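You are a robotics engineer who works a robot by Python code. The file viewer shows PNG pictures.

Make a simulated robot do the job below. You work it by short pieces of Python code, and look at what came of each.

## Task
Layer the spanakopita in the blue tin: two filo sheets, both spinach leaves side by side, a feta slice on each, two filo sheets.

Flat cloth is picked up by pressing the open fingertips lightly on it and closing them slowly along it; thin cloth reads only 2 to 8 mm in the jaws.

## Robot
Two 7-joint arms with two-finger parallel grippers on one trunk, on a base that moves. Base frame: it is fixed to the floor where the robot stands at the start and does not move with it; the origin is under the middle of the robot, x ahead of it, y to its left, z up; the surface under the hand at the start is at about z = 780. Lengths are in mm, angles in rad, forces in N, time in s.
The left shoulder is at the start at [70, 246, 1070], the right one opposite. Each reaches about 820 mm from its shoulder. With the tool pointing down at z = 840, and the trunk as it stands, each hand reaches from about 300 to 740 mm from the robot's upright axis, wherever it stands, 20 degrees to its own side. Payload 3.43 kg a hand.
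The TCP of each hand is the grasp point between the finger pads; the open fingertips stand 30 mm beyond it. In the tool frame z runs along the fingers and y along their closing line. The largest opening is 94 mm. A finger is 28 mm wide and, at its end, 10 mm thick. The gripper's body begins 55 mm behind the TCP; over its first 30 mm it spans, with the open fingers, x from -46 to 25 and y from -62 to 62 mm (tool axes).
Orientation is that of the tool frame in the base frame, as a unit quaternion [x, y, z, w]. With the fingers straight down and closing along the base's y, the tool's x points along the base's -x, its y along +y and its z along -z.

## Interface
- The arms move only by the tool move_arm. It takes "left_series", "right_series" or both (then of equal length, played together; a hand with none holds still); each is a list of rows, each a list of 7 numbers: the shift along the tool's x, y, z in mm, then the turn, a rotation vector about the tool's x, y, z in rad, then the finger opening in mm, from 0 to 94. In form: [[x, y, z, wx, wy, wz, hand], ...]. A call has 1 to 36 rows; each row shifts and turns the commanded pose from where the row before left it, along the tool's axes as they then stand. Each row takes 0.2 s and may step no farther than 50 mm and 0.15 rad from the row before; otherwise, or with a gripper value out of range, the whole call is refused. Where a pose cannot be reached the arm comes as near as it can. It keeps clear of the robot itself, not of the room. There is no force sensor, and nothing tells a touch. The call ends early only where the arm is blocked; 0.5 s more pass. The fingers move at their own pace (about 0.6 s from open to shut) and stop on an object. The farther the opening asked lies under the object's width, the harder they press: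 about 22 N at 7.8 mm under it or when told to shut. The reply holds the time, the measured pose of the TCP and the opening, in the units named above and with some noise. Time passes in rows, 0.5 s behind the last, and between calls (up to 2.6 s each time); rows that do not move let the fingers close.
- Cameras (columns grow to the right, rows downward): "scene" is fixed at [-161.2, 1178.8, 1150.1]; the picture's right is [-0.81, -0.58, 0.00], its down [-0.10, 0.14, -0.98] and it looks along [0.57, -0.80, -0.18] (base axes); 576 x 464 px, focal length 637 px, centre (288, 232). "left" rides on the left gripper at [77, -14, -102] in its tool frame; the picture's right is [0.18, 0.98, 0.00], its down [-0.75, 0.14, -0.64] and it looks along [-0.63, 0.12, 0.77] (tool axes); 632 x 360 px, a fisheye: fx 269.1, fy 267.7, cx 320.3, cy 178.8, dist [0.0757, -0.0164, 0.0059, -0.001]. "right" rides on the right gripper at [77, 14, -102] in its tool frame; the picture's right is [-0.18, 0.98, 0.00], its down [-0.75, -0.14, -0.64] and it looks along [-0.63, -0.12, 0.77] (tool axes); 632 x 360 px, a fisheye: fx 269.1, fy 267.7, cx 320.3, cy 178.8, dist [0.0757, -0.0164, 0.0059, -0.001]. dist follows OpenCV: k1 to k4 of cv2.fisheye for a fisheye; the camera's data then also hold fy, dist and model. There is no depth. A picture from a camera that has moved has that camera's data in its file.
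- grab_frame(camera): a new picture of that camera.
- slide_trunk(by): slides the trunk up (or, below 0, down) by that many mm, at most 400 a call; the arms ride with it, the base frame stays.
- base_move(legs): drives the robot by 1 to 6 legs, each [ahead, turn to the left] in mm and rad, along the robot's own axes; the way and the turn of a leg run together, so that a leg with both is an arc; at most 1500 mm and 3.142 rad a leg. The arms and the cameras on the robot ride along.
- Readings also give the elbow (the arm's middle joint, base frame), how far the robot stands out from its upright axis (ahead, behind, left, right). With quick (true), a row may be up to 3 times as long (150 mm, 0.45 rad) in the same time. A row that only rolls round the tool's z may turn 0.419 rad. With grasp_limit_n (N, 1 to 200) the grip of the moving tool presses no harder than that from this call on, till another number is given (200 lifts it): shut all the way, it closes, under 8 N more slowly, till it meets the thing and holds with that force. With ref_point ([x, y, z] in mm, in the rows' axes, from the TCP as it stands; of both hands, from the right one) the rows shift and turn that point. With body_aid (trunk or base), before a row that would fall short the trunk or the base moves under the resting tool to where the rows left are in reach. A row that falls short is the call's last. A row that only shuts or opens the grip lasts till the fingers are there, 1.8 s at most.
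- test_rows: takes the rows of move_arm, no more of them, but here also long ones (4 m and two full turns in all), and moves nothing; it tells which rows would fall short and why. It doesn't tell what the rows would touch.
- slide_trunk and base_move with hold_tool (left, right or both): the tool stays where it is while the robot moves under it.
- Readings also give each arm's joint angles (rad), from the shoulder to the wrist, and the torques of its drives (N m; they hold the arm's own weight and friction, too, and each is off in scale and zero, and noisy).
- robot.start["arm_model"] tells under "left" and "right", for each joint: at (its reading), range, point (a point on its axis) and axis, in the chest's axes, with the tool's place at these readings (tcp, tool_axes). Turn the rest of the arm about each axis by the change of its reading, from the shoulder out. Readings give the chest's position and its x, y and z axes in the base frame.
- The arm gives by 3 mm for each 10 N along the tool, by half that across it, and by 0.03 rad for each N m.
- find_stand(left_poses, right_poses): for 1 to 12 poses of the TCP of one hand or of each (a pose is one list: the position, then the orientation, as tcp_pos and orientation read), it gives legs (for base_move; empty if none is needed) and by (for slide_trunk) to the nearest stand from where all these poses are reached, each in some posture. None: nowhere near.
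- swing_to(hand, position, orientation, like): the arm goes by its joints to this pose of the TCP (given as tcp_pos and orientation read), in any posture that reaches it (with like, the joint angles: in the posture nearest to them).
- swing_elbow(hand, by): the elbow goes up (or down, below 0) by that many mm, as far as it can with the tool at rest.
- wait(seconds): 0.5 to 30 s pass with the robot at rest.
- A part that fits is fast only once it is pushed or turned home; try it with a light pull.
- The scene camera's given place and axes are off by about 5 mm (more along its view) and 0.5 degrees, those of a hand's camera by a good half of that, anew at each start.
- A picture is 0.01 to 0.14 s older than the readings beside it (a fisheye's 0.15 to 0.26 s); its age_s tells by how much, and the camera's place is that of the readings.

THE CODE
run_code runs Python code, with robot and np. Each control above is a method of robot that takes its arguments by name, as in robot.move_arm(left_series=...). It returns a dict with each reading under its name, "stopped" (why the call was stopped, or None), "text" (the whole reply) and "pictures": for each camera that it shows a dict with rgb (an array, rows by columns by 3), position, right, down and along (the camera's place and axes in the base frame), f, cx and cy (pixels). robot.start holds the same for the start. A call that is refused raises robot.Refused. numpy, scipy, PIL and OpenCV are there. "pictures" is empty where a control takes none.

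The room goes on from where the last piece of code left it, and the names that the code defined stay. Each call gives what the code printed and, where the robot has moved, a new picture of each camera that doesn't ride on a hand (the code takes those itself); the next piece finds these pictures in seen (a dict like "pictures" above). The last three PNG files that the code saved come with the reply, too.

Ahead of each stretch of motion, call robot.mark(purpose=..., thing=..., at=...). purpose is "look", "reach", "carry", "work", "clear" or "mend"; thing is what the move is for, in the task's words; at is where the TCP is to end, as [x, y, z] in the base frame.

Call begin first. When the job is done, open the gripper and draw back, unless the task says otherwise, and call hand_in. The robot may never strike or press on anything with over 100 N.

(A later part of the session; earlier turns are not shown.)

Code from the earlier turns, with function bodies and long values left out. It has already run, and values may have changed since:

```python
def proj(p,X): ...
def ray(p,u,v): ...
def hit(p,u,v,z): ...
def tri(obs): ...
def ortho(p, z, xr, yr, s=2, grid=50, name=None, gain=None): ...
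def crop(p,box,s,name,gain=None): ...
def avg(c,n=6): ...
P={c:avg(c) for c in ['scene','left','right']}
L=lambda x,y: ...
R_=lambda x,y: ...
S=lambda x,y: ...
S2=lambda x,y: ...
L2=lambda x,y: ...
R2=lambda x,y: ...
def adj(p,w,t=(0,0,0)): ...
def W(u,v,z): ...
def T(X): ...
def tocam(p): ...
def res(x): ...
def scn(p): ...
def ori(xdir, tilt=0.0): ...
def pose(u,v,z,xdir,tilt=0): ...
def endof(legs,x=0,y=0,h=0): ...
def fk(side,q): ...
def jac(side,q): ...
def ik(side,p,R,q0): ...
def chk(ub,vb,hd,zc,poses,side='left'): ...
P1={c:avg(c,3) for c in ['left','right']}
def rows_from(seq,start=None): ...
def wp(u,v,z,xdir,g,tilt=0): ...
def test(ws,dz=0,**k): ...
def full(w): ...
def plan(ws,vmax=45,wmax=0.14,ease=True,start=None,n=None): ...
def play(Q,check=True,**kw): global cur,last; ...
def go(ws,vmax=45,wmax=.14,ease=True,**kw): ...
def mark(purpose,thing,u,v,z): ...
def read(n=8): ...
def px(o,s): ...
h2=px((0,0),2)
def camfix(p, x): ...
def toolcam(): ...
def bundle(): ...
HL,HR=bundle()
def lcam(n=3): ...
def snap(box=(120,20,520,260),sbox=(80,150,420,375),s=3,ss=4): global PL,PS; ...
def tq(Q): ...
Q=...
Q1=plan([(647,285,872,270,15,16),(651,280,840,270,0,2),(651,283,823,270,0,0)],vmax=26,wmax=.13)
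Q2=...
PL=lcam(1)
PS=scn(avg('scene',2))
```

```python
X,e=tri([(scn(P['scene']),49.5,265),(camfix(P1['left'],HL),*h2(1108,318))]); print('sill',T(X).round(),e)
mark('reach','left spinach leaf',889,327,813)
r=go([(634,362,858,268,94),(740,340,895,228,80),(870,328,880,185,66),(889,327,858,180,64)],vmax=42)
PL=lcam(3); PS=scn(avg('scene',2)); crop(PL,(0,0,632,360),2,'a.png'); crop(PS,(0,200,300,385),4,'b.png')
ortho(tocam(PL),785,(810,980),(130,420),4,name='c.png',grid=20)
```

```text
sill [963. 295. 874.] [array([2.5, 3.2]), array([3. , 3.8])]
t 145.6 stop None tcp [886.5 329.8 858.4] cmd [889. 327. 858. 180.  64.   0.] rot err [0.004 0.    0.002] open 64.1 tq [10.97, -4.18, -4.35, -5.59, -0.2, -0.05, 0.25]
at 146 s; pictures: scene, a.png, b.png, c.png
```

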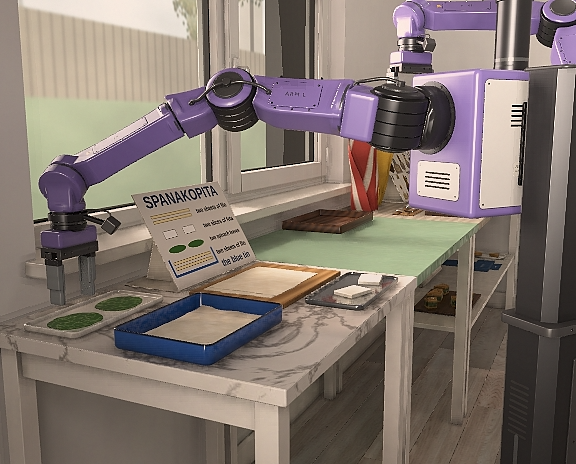

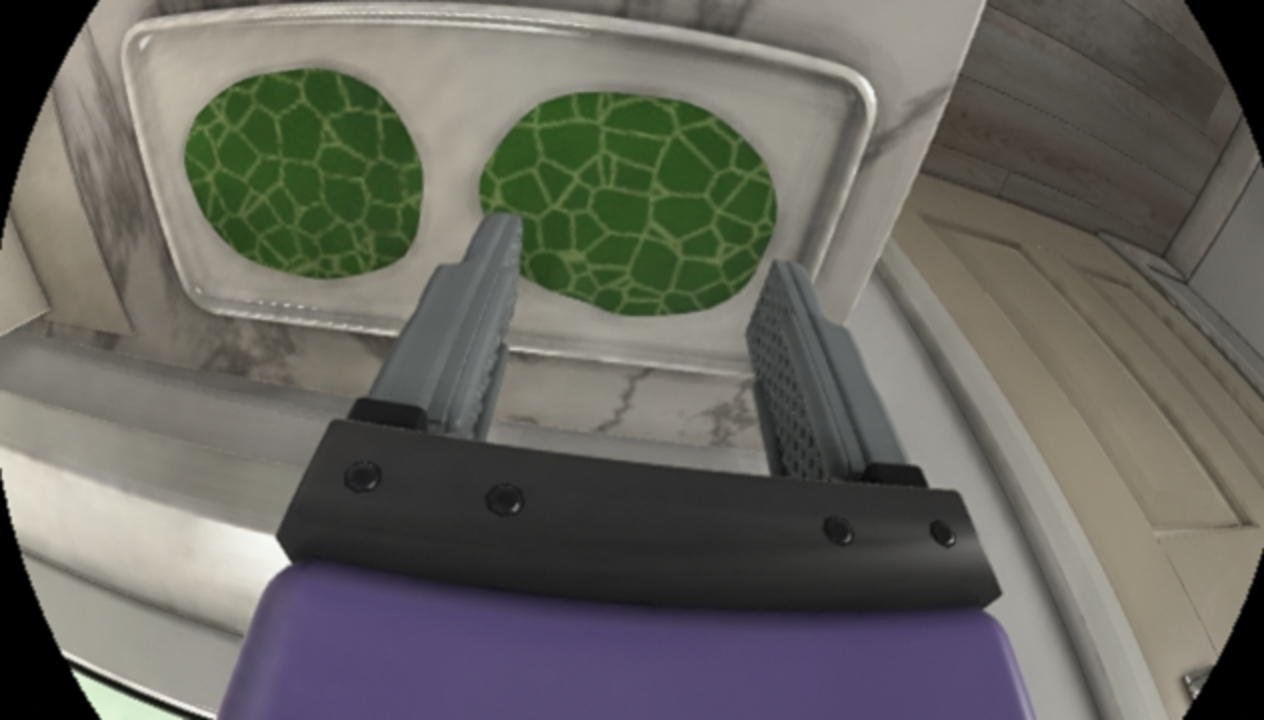

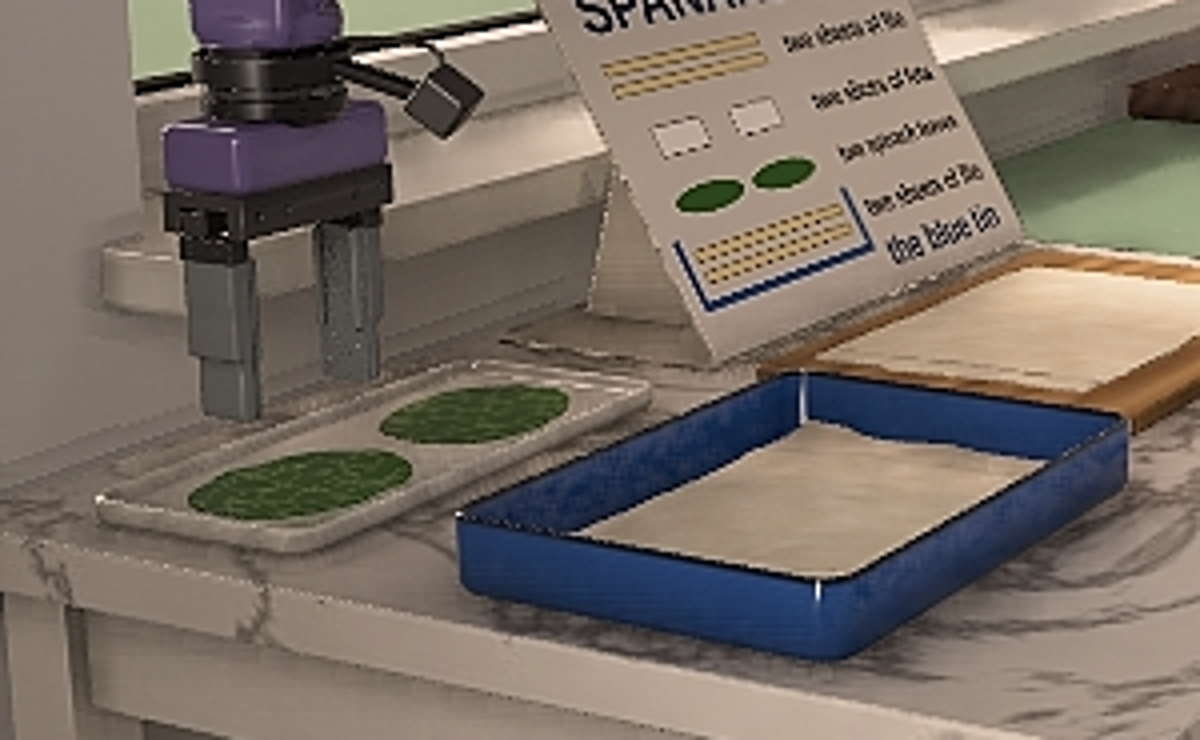

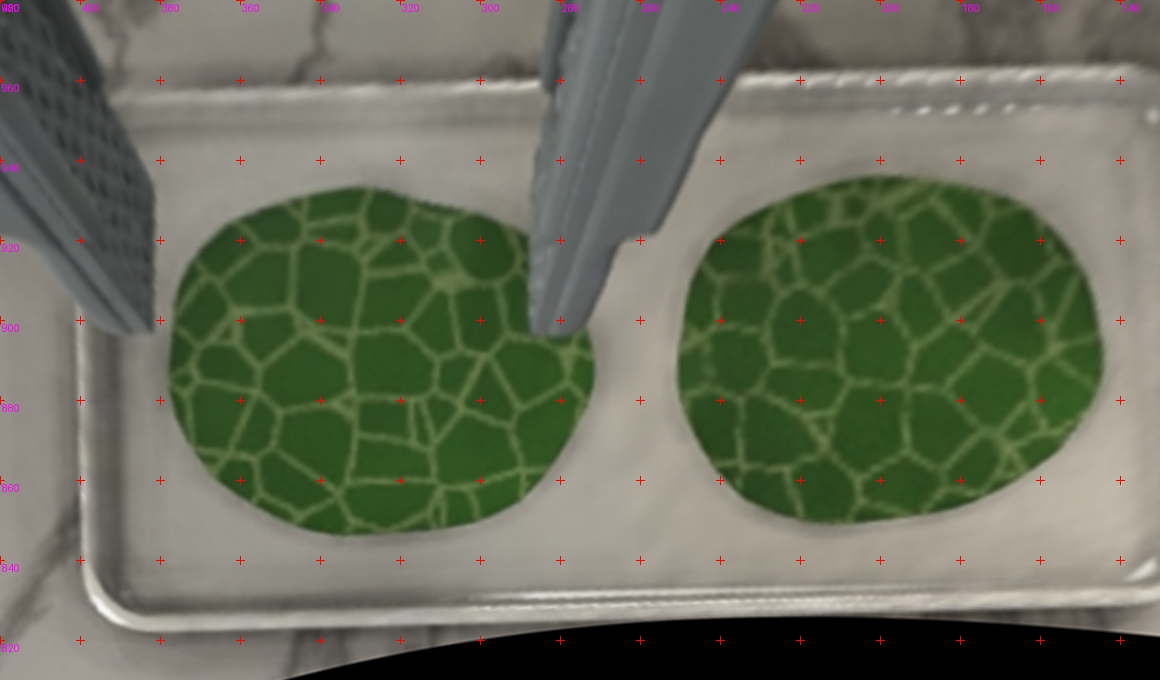

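```python
LB=(892.5,197.3)
mark('reach','left spinach leaf',890,324,813)
Q=[[891,323,z,180,64,0] for z in (846,831,820,815,812.3)]
r=play(np.array(Q,float))
```

```text
t 147.0 stop None tcp [890.1 324.  816.7] cmd [891.  323.  812.3 180.   64.    0. ] rot err [-0.002  0.002  0.   ] open 64.1 tq [9.33, -0.94, -2.79, -4.49, 0.01, 0.04, 0.22]
at 147 s; pictures: scene
```

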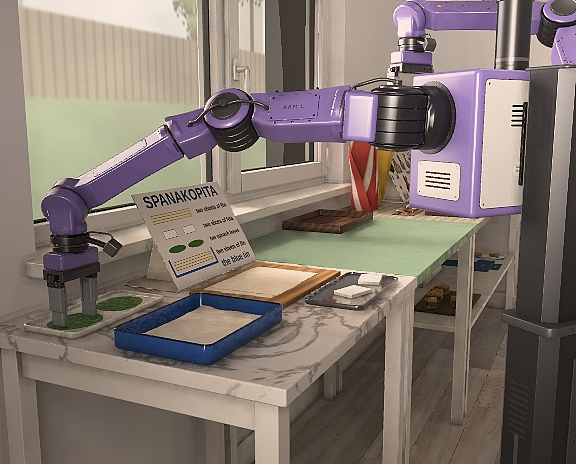

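```python
mark('work','pinch the left spinach leaf',890,324,815)
r=play(np.array([[891,323,814.2,180,g,0] for g in (62,55,47,39,31,23,15,8,0,0)],float))
PL=lcam(1); crop(PL,(120,20,520,260),3,'a.png')
```

```text
t 149.9 stop None tcp [890.6 324.2 816.8] cmd [891.  323.  814.2 180.    0.    0. ] rot err [-0.002 -0.004 -0.004] open 3.4 tq [10.62, -1.78, -3.49, -4.76, -0.07, 0.08, 0.17]
at 150 s; pictures: scene, a.png
```

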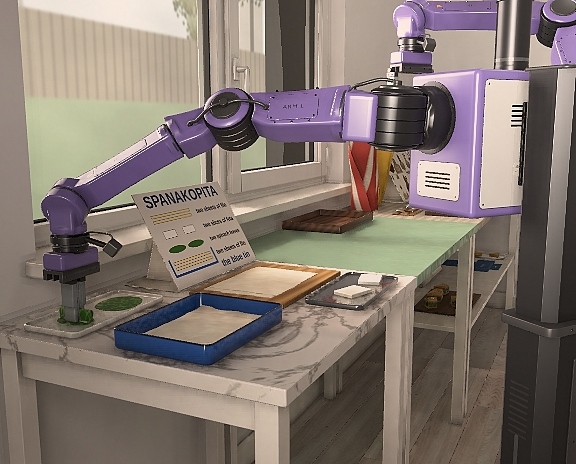

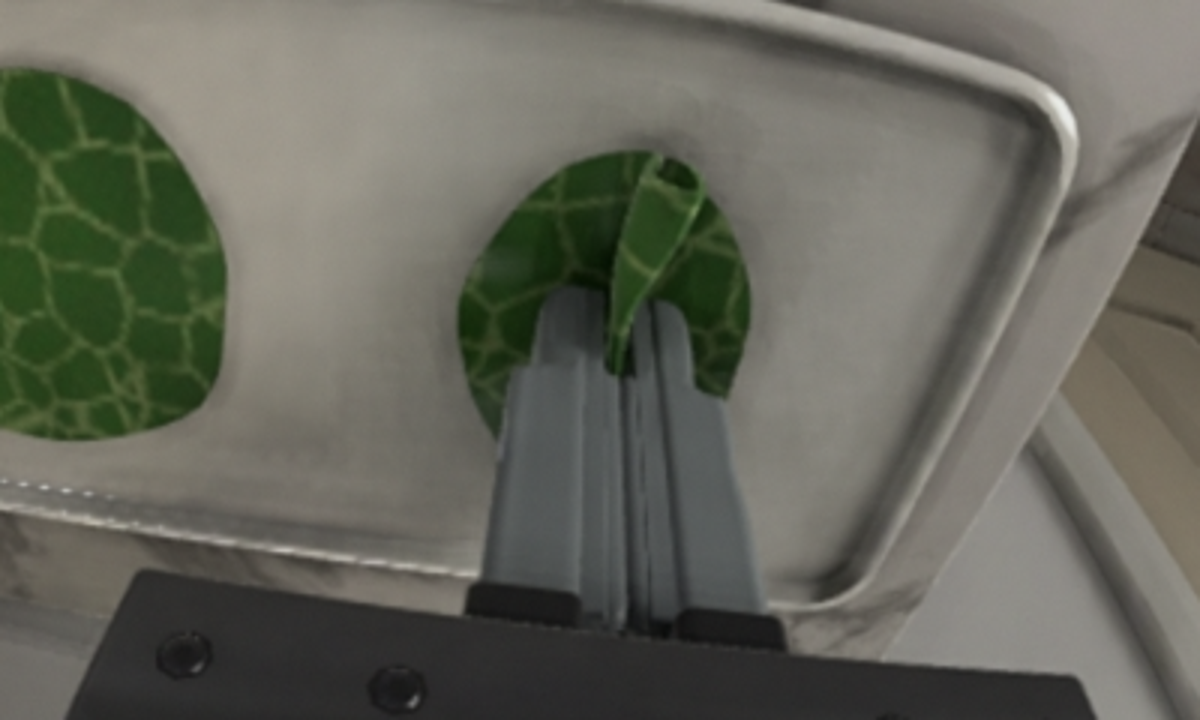

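```python
mark('carry','left spinach leaf',638,318,820)
r=go([(884,323,868,176,0),(770,320,898,135,0),(655,318,885,95,0),(638,318,862,90,0)],vmax=40)
PL=lcam(2); PS=scn(avg('scene',2)); crop(PL,(0,0,632,360),2,'a.png'); crop(PS,(100,250,300,385),6,'b.png')
ortho(tocam(PL),789,(520,760),(130,420),4,name='c.png',grid=20)
```

```text
t 153.2 stop None tcp [638.3 317.7 863.5] cmd [638. 318. 862.  90.   0.   0.] rot err [-0.     0.003 -0.001] open 2.8 tq [4.14, -9.88, -2.05, -2.78, -0.22, 0.12, 0.14]
at 153 s; pictures: scene, a.png, b.png, c.png
```

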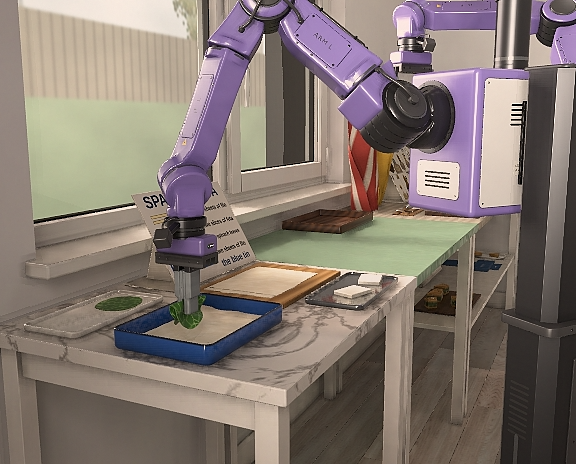

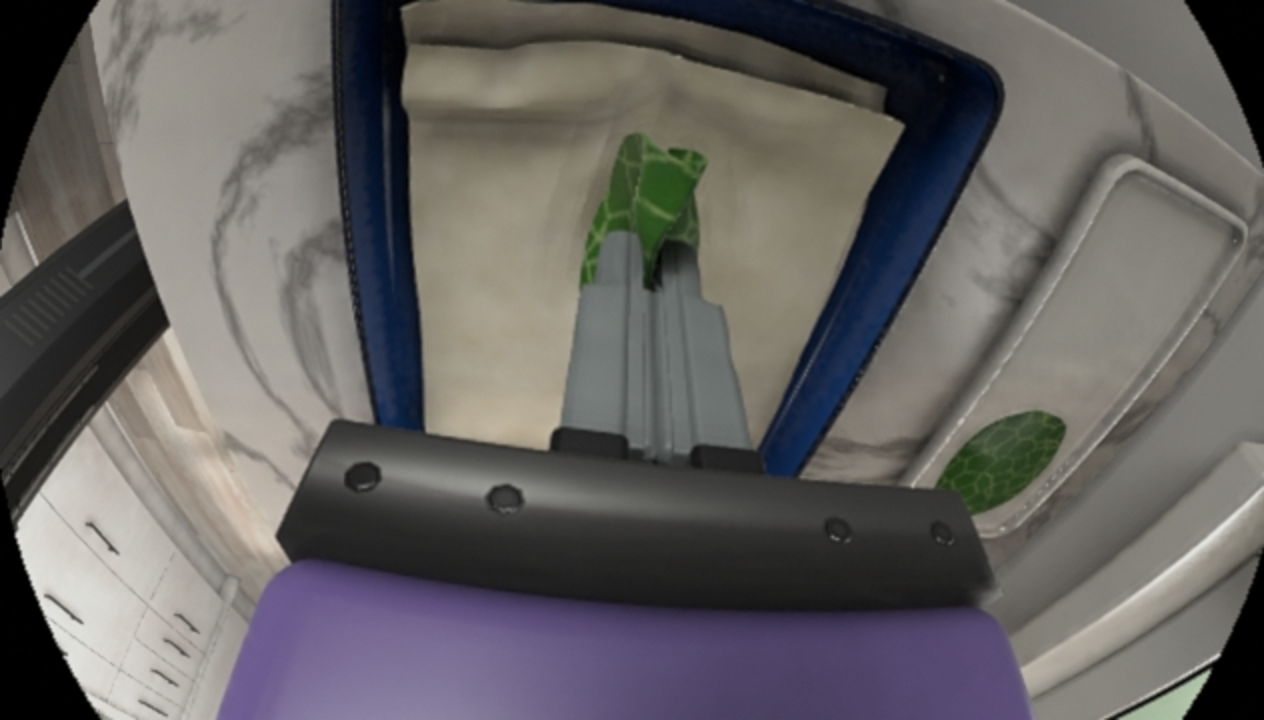

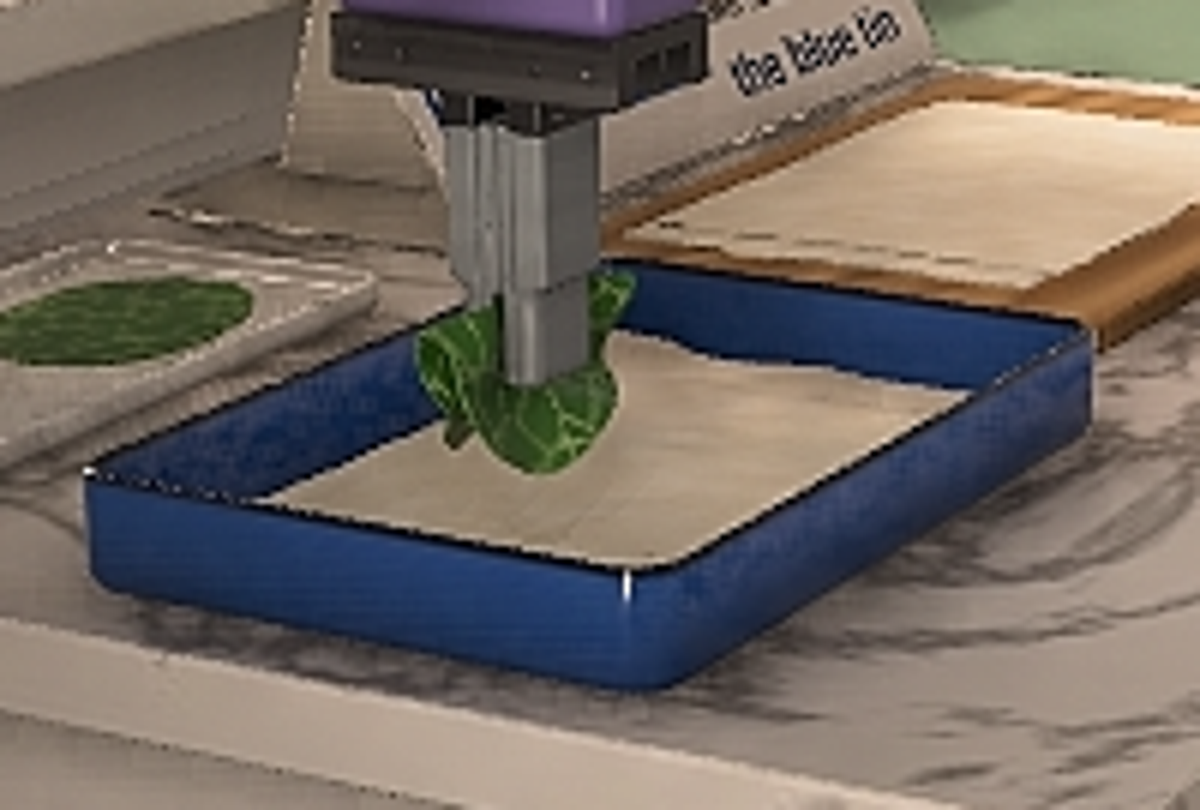

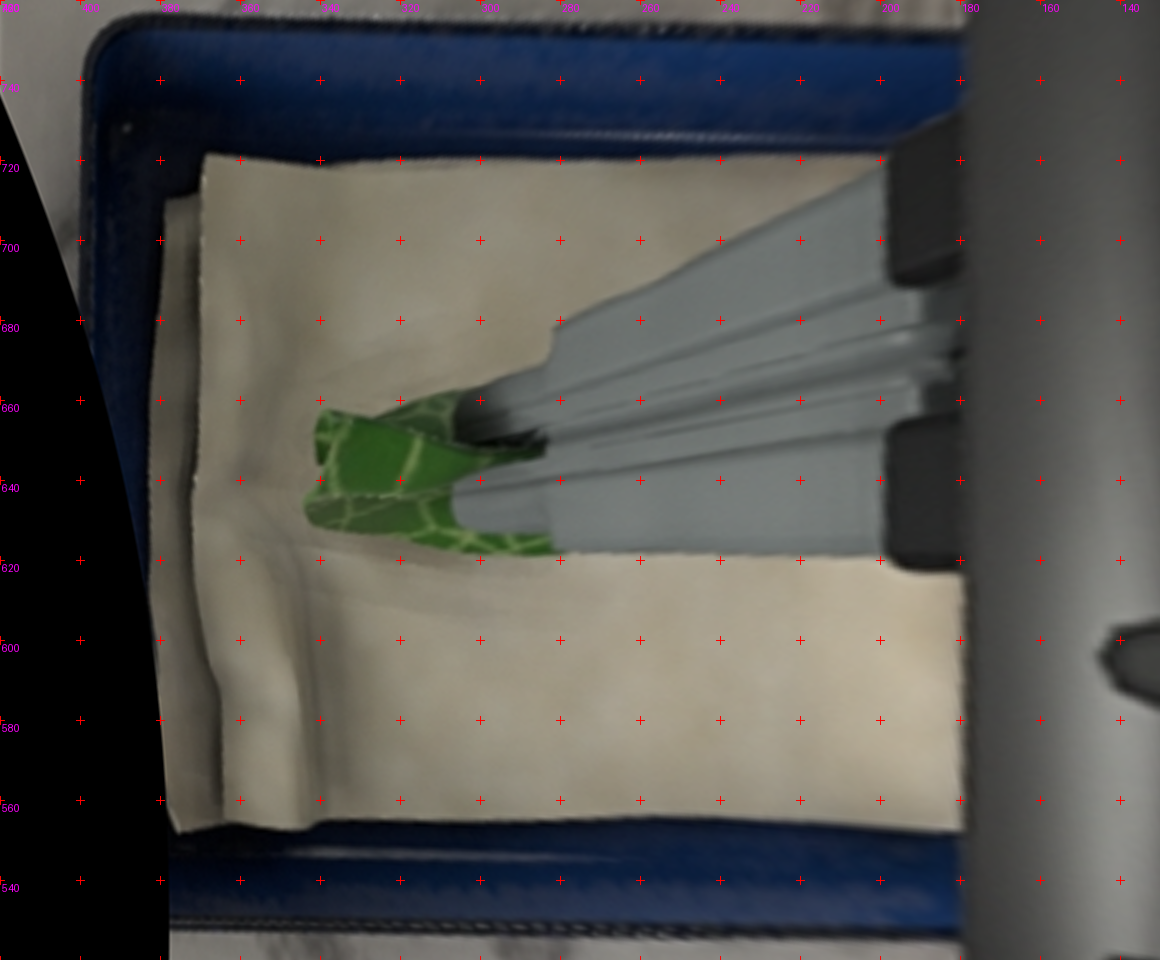

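```python
mark('carry','left spinach leaf',638,314,820)
r=play(np.array([[638,315,z,90,0,0] for z in (853,844,836,829,823.5,820)],float)+np.array([0,-1,0,0,0,0]))
PL=lcam(1); PS=scn(avg('scene',1)); crop(PL,(170,20,470,240),4,'a.png'); crop(PS,(120,270,280,365),7,'b.png')
```

```text
t 154.9 stop None tcp [637.7 314.9 822.4] cmd [638. 314. 820.  90.   0.   0.] rot err [-0.     0.003 -0.001] open 2.8 tq [4.95, -10.01, -1.91, -2.69, -0.19, 0.09, 0.11]
at 155 s; pictures: scene, a.png, b.png
```

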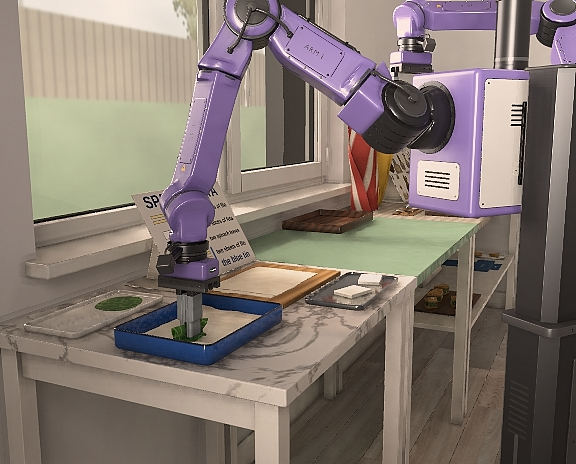

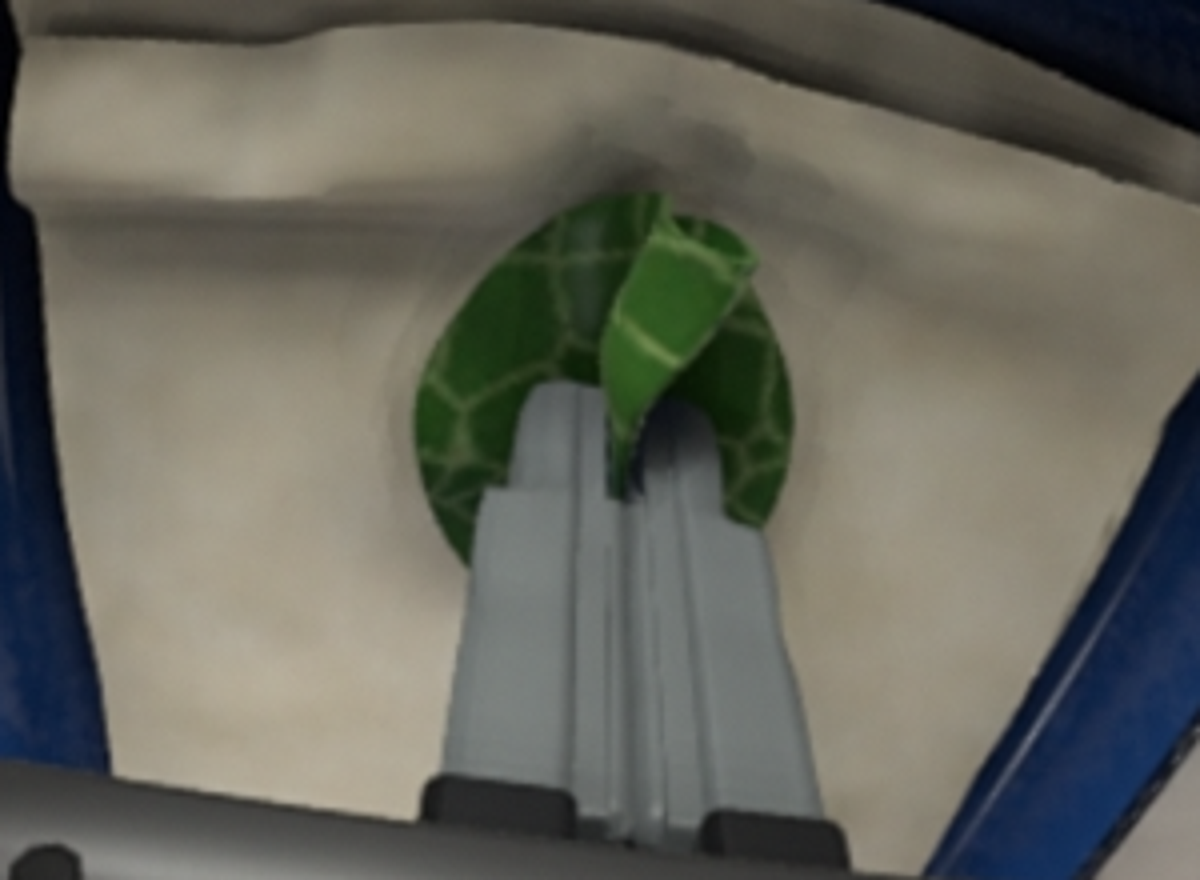

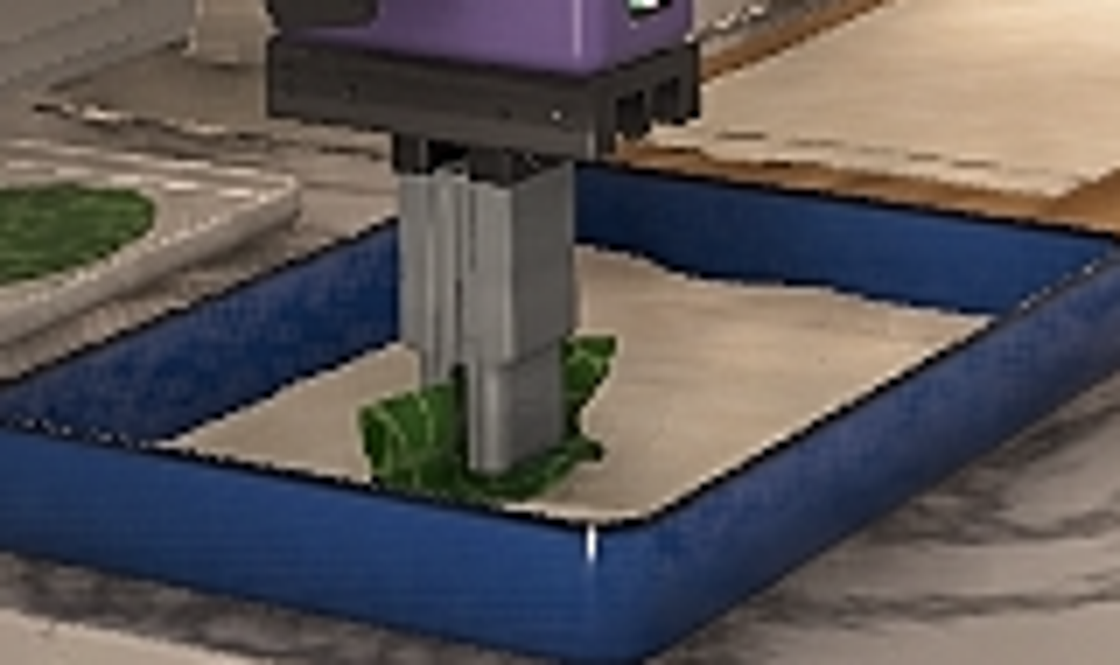

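```python
mark('clear','left spinach leaf',645,310,875)
Q=[[638,314,819.4,90,g,0] for g in (8,17,26,35,44,53,61,63)]+[[638,314,826,90,63,0],[639,313,843,91,64,0],[642,311,862,94,64,0],[645,310,872,97,64,0]]
r=play(np.array(Q,float))
PL=lcam(1); PS=scn(avg('scene',1)); crop(PL,(120,0,520,260),3,'a.png'); crop(PS,(120,270,280,365),7,'b.png')
```

```text
t 159.6 stop None tcp [643.1 310.1 873.5] cmd [645. 310. 872.  97.  64.   0.] rot err [ 0.006  0.001 -0.001] open 64.0 tq [4.77, -9.34, -2.75, -3.05, -0.16, -0.01, 0.24]
at 160 s; pictures: scene, a.png, b.png
```

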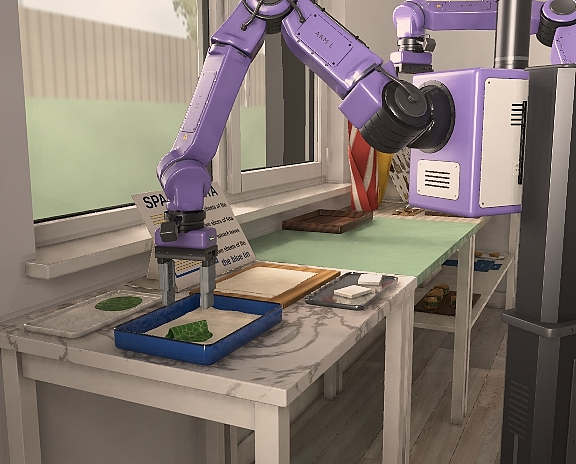

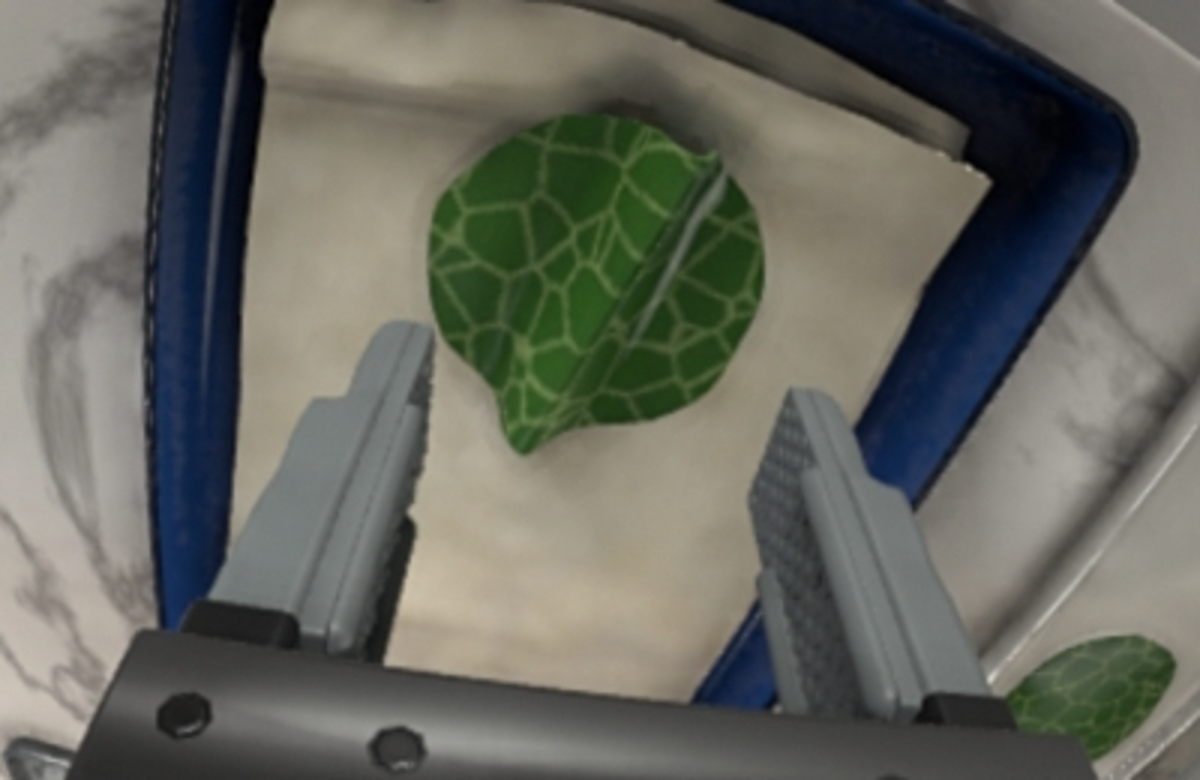

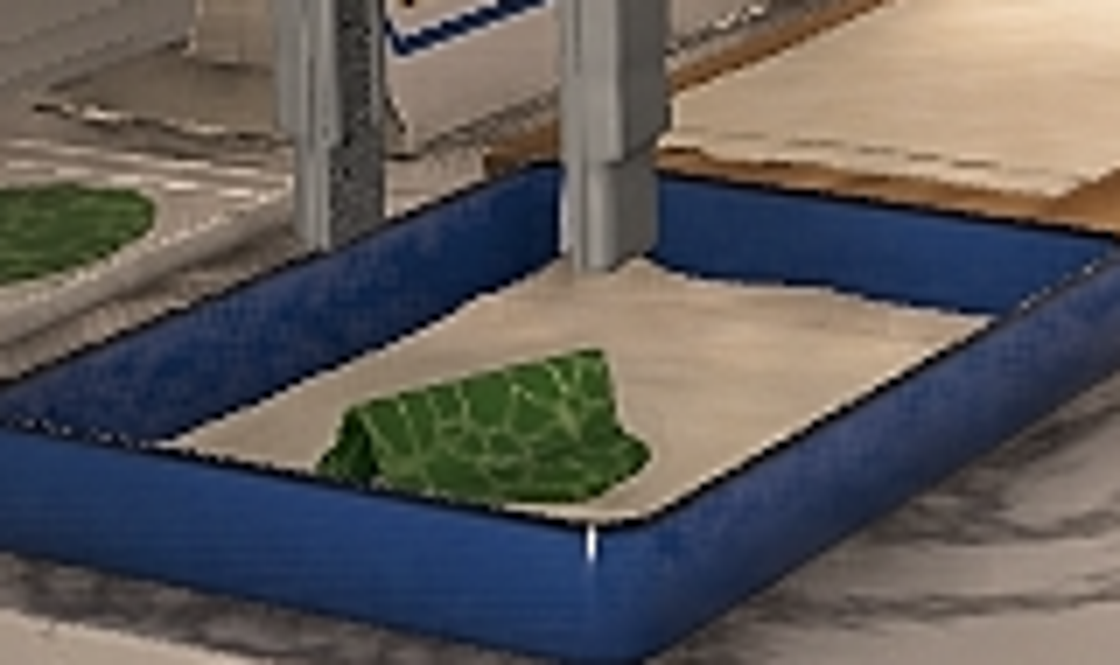

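```python
PL=lcam(3); PS=scn(avg('scene',2))
ortho(tocam(PL),791,(570,710),(250,380),7,name='c.png',grid=10,gain=(0,200))
s7=px((120,270),7); h3=px((120,0),3)
for a,b in [((352,405),(718,152)),((600,350),(525,452))]:
    X,e=tri([(PS,*s7(*a)),(PL,*h3(*b))]); print(T(X).round(),e)
```

```text
[649. 355. 816.] [array([-2.,  0.]), array([-5.6,  1.5])]
[634. 269. 806.] [array([-1.1,  0.5]), array([-2.5,  1.4])]
at 160 s; pictures: c.png
```

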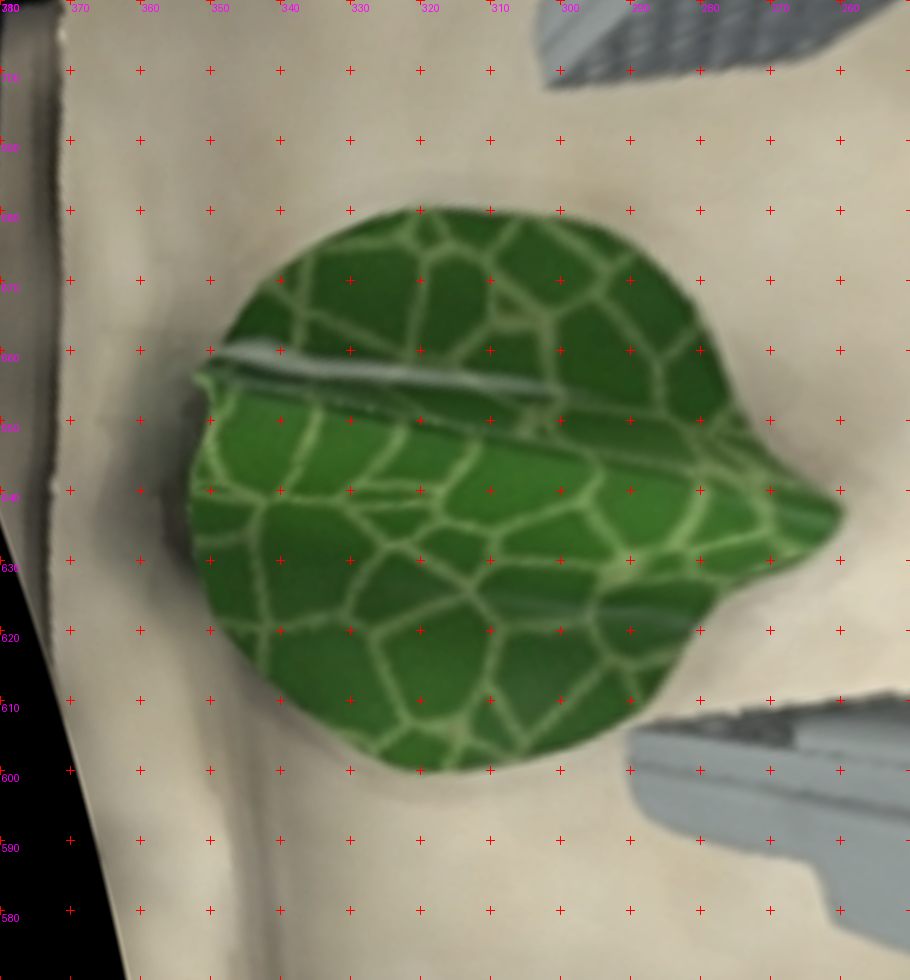

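```python
mark('mend','left spinach leaf, flatten the pleat',640,314,818)
Q=[[643,312,860,94,52,0],[641,314,843,90,42,0],[640.5,314,830,88,38,0],[640.5,314,822,88,38,0],[640.5,314,817.5,88,38,0]]
r=play(np.array(Q,float))
PL=lcam(1); crop(PL,(170,20,470,240),4,'a.png')
```

```text
t 161.2 stop None tcp [640.2 315.2 818.8] cmd [640.5 314.  817.5  88.   38.    0. ] rot err [-0.003 -0.003 -0.001] open 37.8 tq [3.94, -9.31, -1.33, -2.31, -0.2, 0.06, 0.19]
at 161 s; pictures: scene, a.png
```

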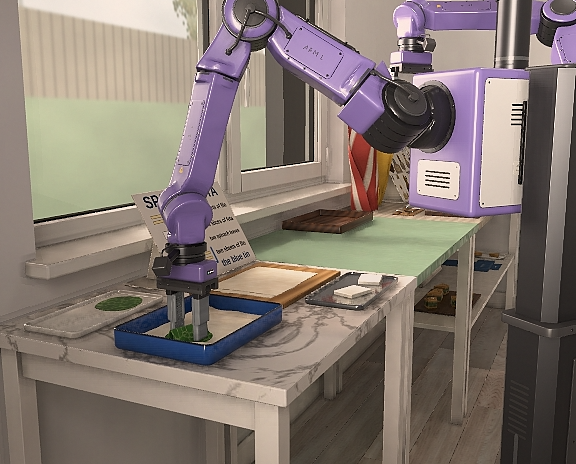

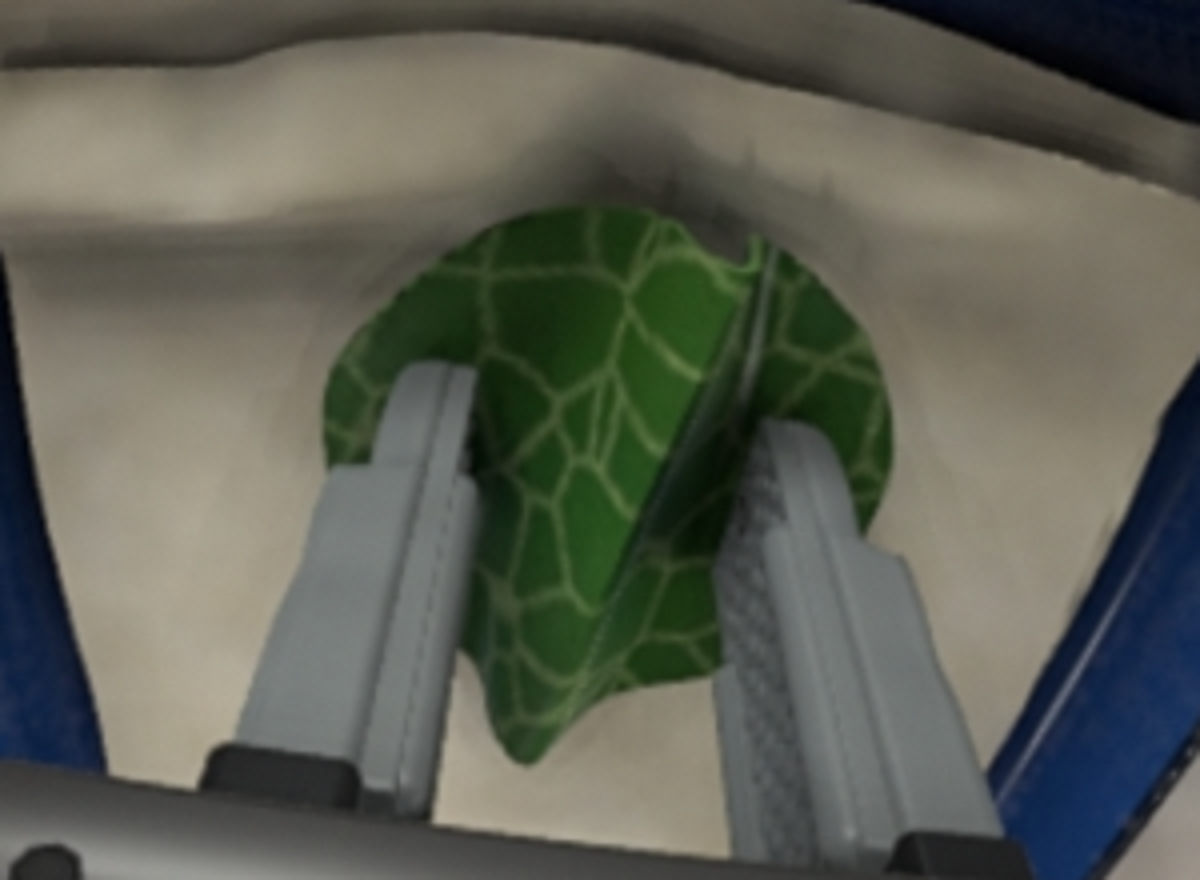

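```python
r=play(np.array([[640.5,314,815,88,38,0]],float))
zc=T(r['left_tcp_pos'])[2]
if zc>817:
    r=play(np.array([[640.5,314,815,88,g,0] for g in (44,50,56,62,66)],float))
PL=lcam(1); crop(PL,(170,20,470,240),4,'a.png')
```

```text
t 161.6 stop None tcp [640.2 315.3 818.6] cmd [640.5 314.  815.   88.   38.    0. ] rot err [-0.003 -0.003 -0.001] open 37.8 tq [3.28, -8.62, -1.43, -2.46, -0.18, 0.08, 0.23]
t 162.9 stop None tcp [640.3 315.2 818.6] cmd [640.5 314.  815.   88.   66.    0. ] rot err [-0.003  0.003 -0.004] open 65.4 tq [3.78, -8.32, -2.76, -1.85, -0.31, 0.13, 0.13]
at 163 s; pictures: scene, a.png
```

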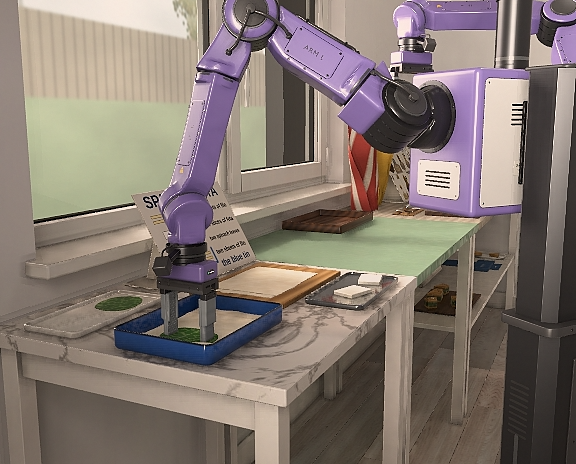

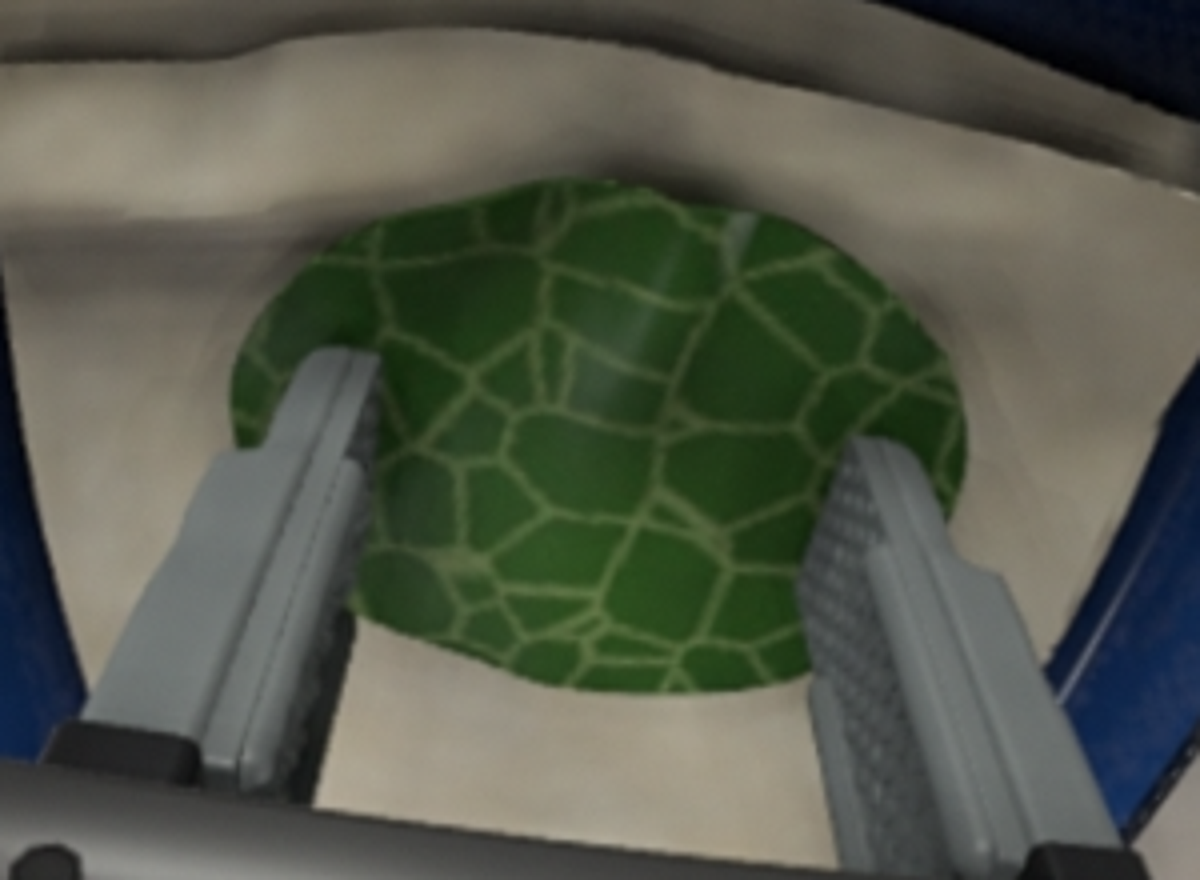

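```python
mark('reach','right spinach leaf',893,197,814)
r=go([(644,312,858,92,66),(740,270,895,132,66),(872,205,880,180,64),(893.5,197,852,184,64)],vmax=42)
PL=lcam(2); PS=scn(avg('scene',2)); crop(PS,(0,200,300,385),4,'b.png')
ortho(tocam(PL),785,(810,980),(110,290),5,name='c.png',grid=20)
```

```text
t 166.7 stop None tcp [893.6 196.8 854.9] cmd [893.5 197.  852.  184.   64.    0. ] rot err [ 0.002 -0.004 -0.004] open 64.4 tq [15.26, -2.96, -5.62, -4.3, -0.11, 0.12, 0.16]
at 167 s; pictures: scene, b.png, c.png
```

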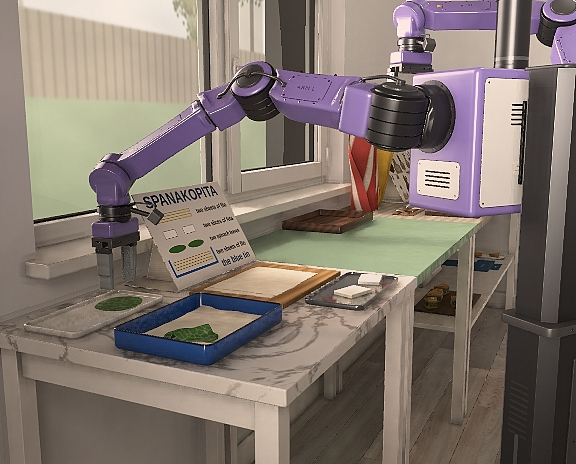

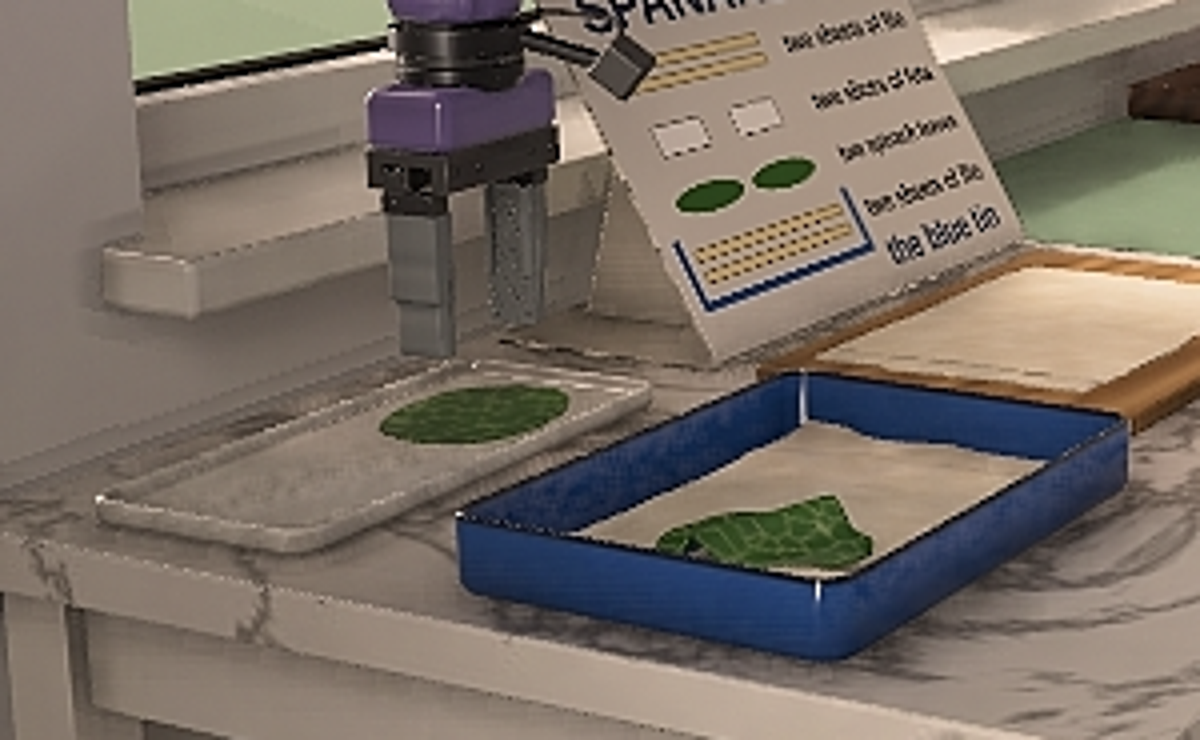

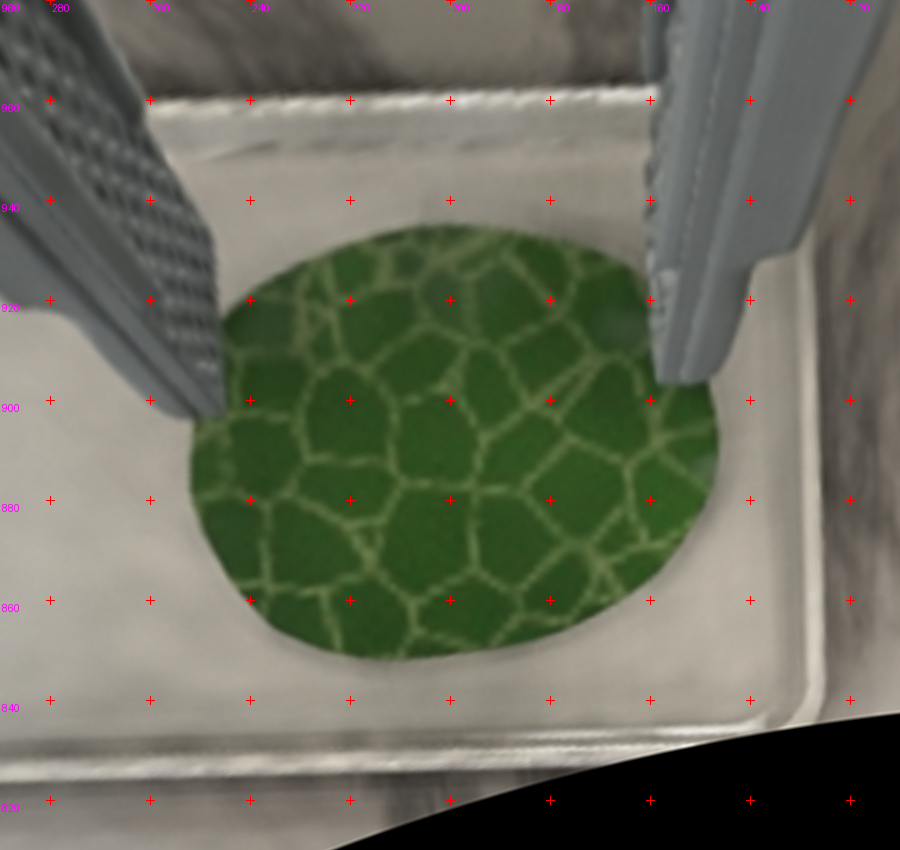

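```python
mark('work','pinch the right spinach leaf',892,199,815)
Q=[[892,199,z,184,64,0] for z in (842,829,819,813.8)]+[[892,199,813.8,184,g,0] for g in (62,55,47,39,31,23,15,8,0,0)]
r=play(np.array(Q,float))
PL=lcam(1); crop(PL,(120,20,520,260),3,'a.png')
if 1.5<r['left_opening']<9:
    mark('carry','right spinach leaf',639,219,818)
    r=go([(886,200,868,180,0),(770,210,898,137,0),(655,219,885,95,0),(639,219,858,90,0)],vmax=40)
    PL=lcam(2); PS=scn(avg('scene',2)); crop(PS,(100,250,300,385),6,'b.png')
    ortho(tocam(PL),789,(520,760),(130,420),4,name='c.png',grid=20)
```

```text
t 171.4 stop None tcp [891.5 200.  817. ] cmd [892.  199.  813.8 184.    0.    0. ] rot err [ 0.    -0.002 -0.002] open 3.2 tq [12.89, -1.95, -4.65, -4.3, -0.2, -0.05, 0.25]
t 175.0 stop None tcp [636.9 219.4 858.2] cmd [639. 219. 858.  90.   0.   0.] rot err [-0.001 -0.004  0.001] open 3.2 tq [7.21, -7.01, -1.72, -1.97, -0.17, 0.13, 0.14]
at 175 s; pictures: scene, a.png, b.png, c.png
```

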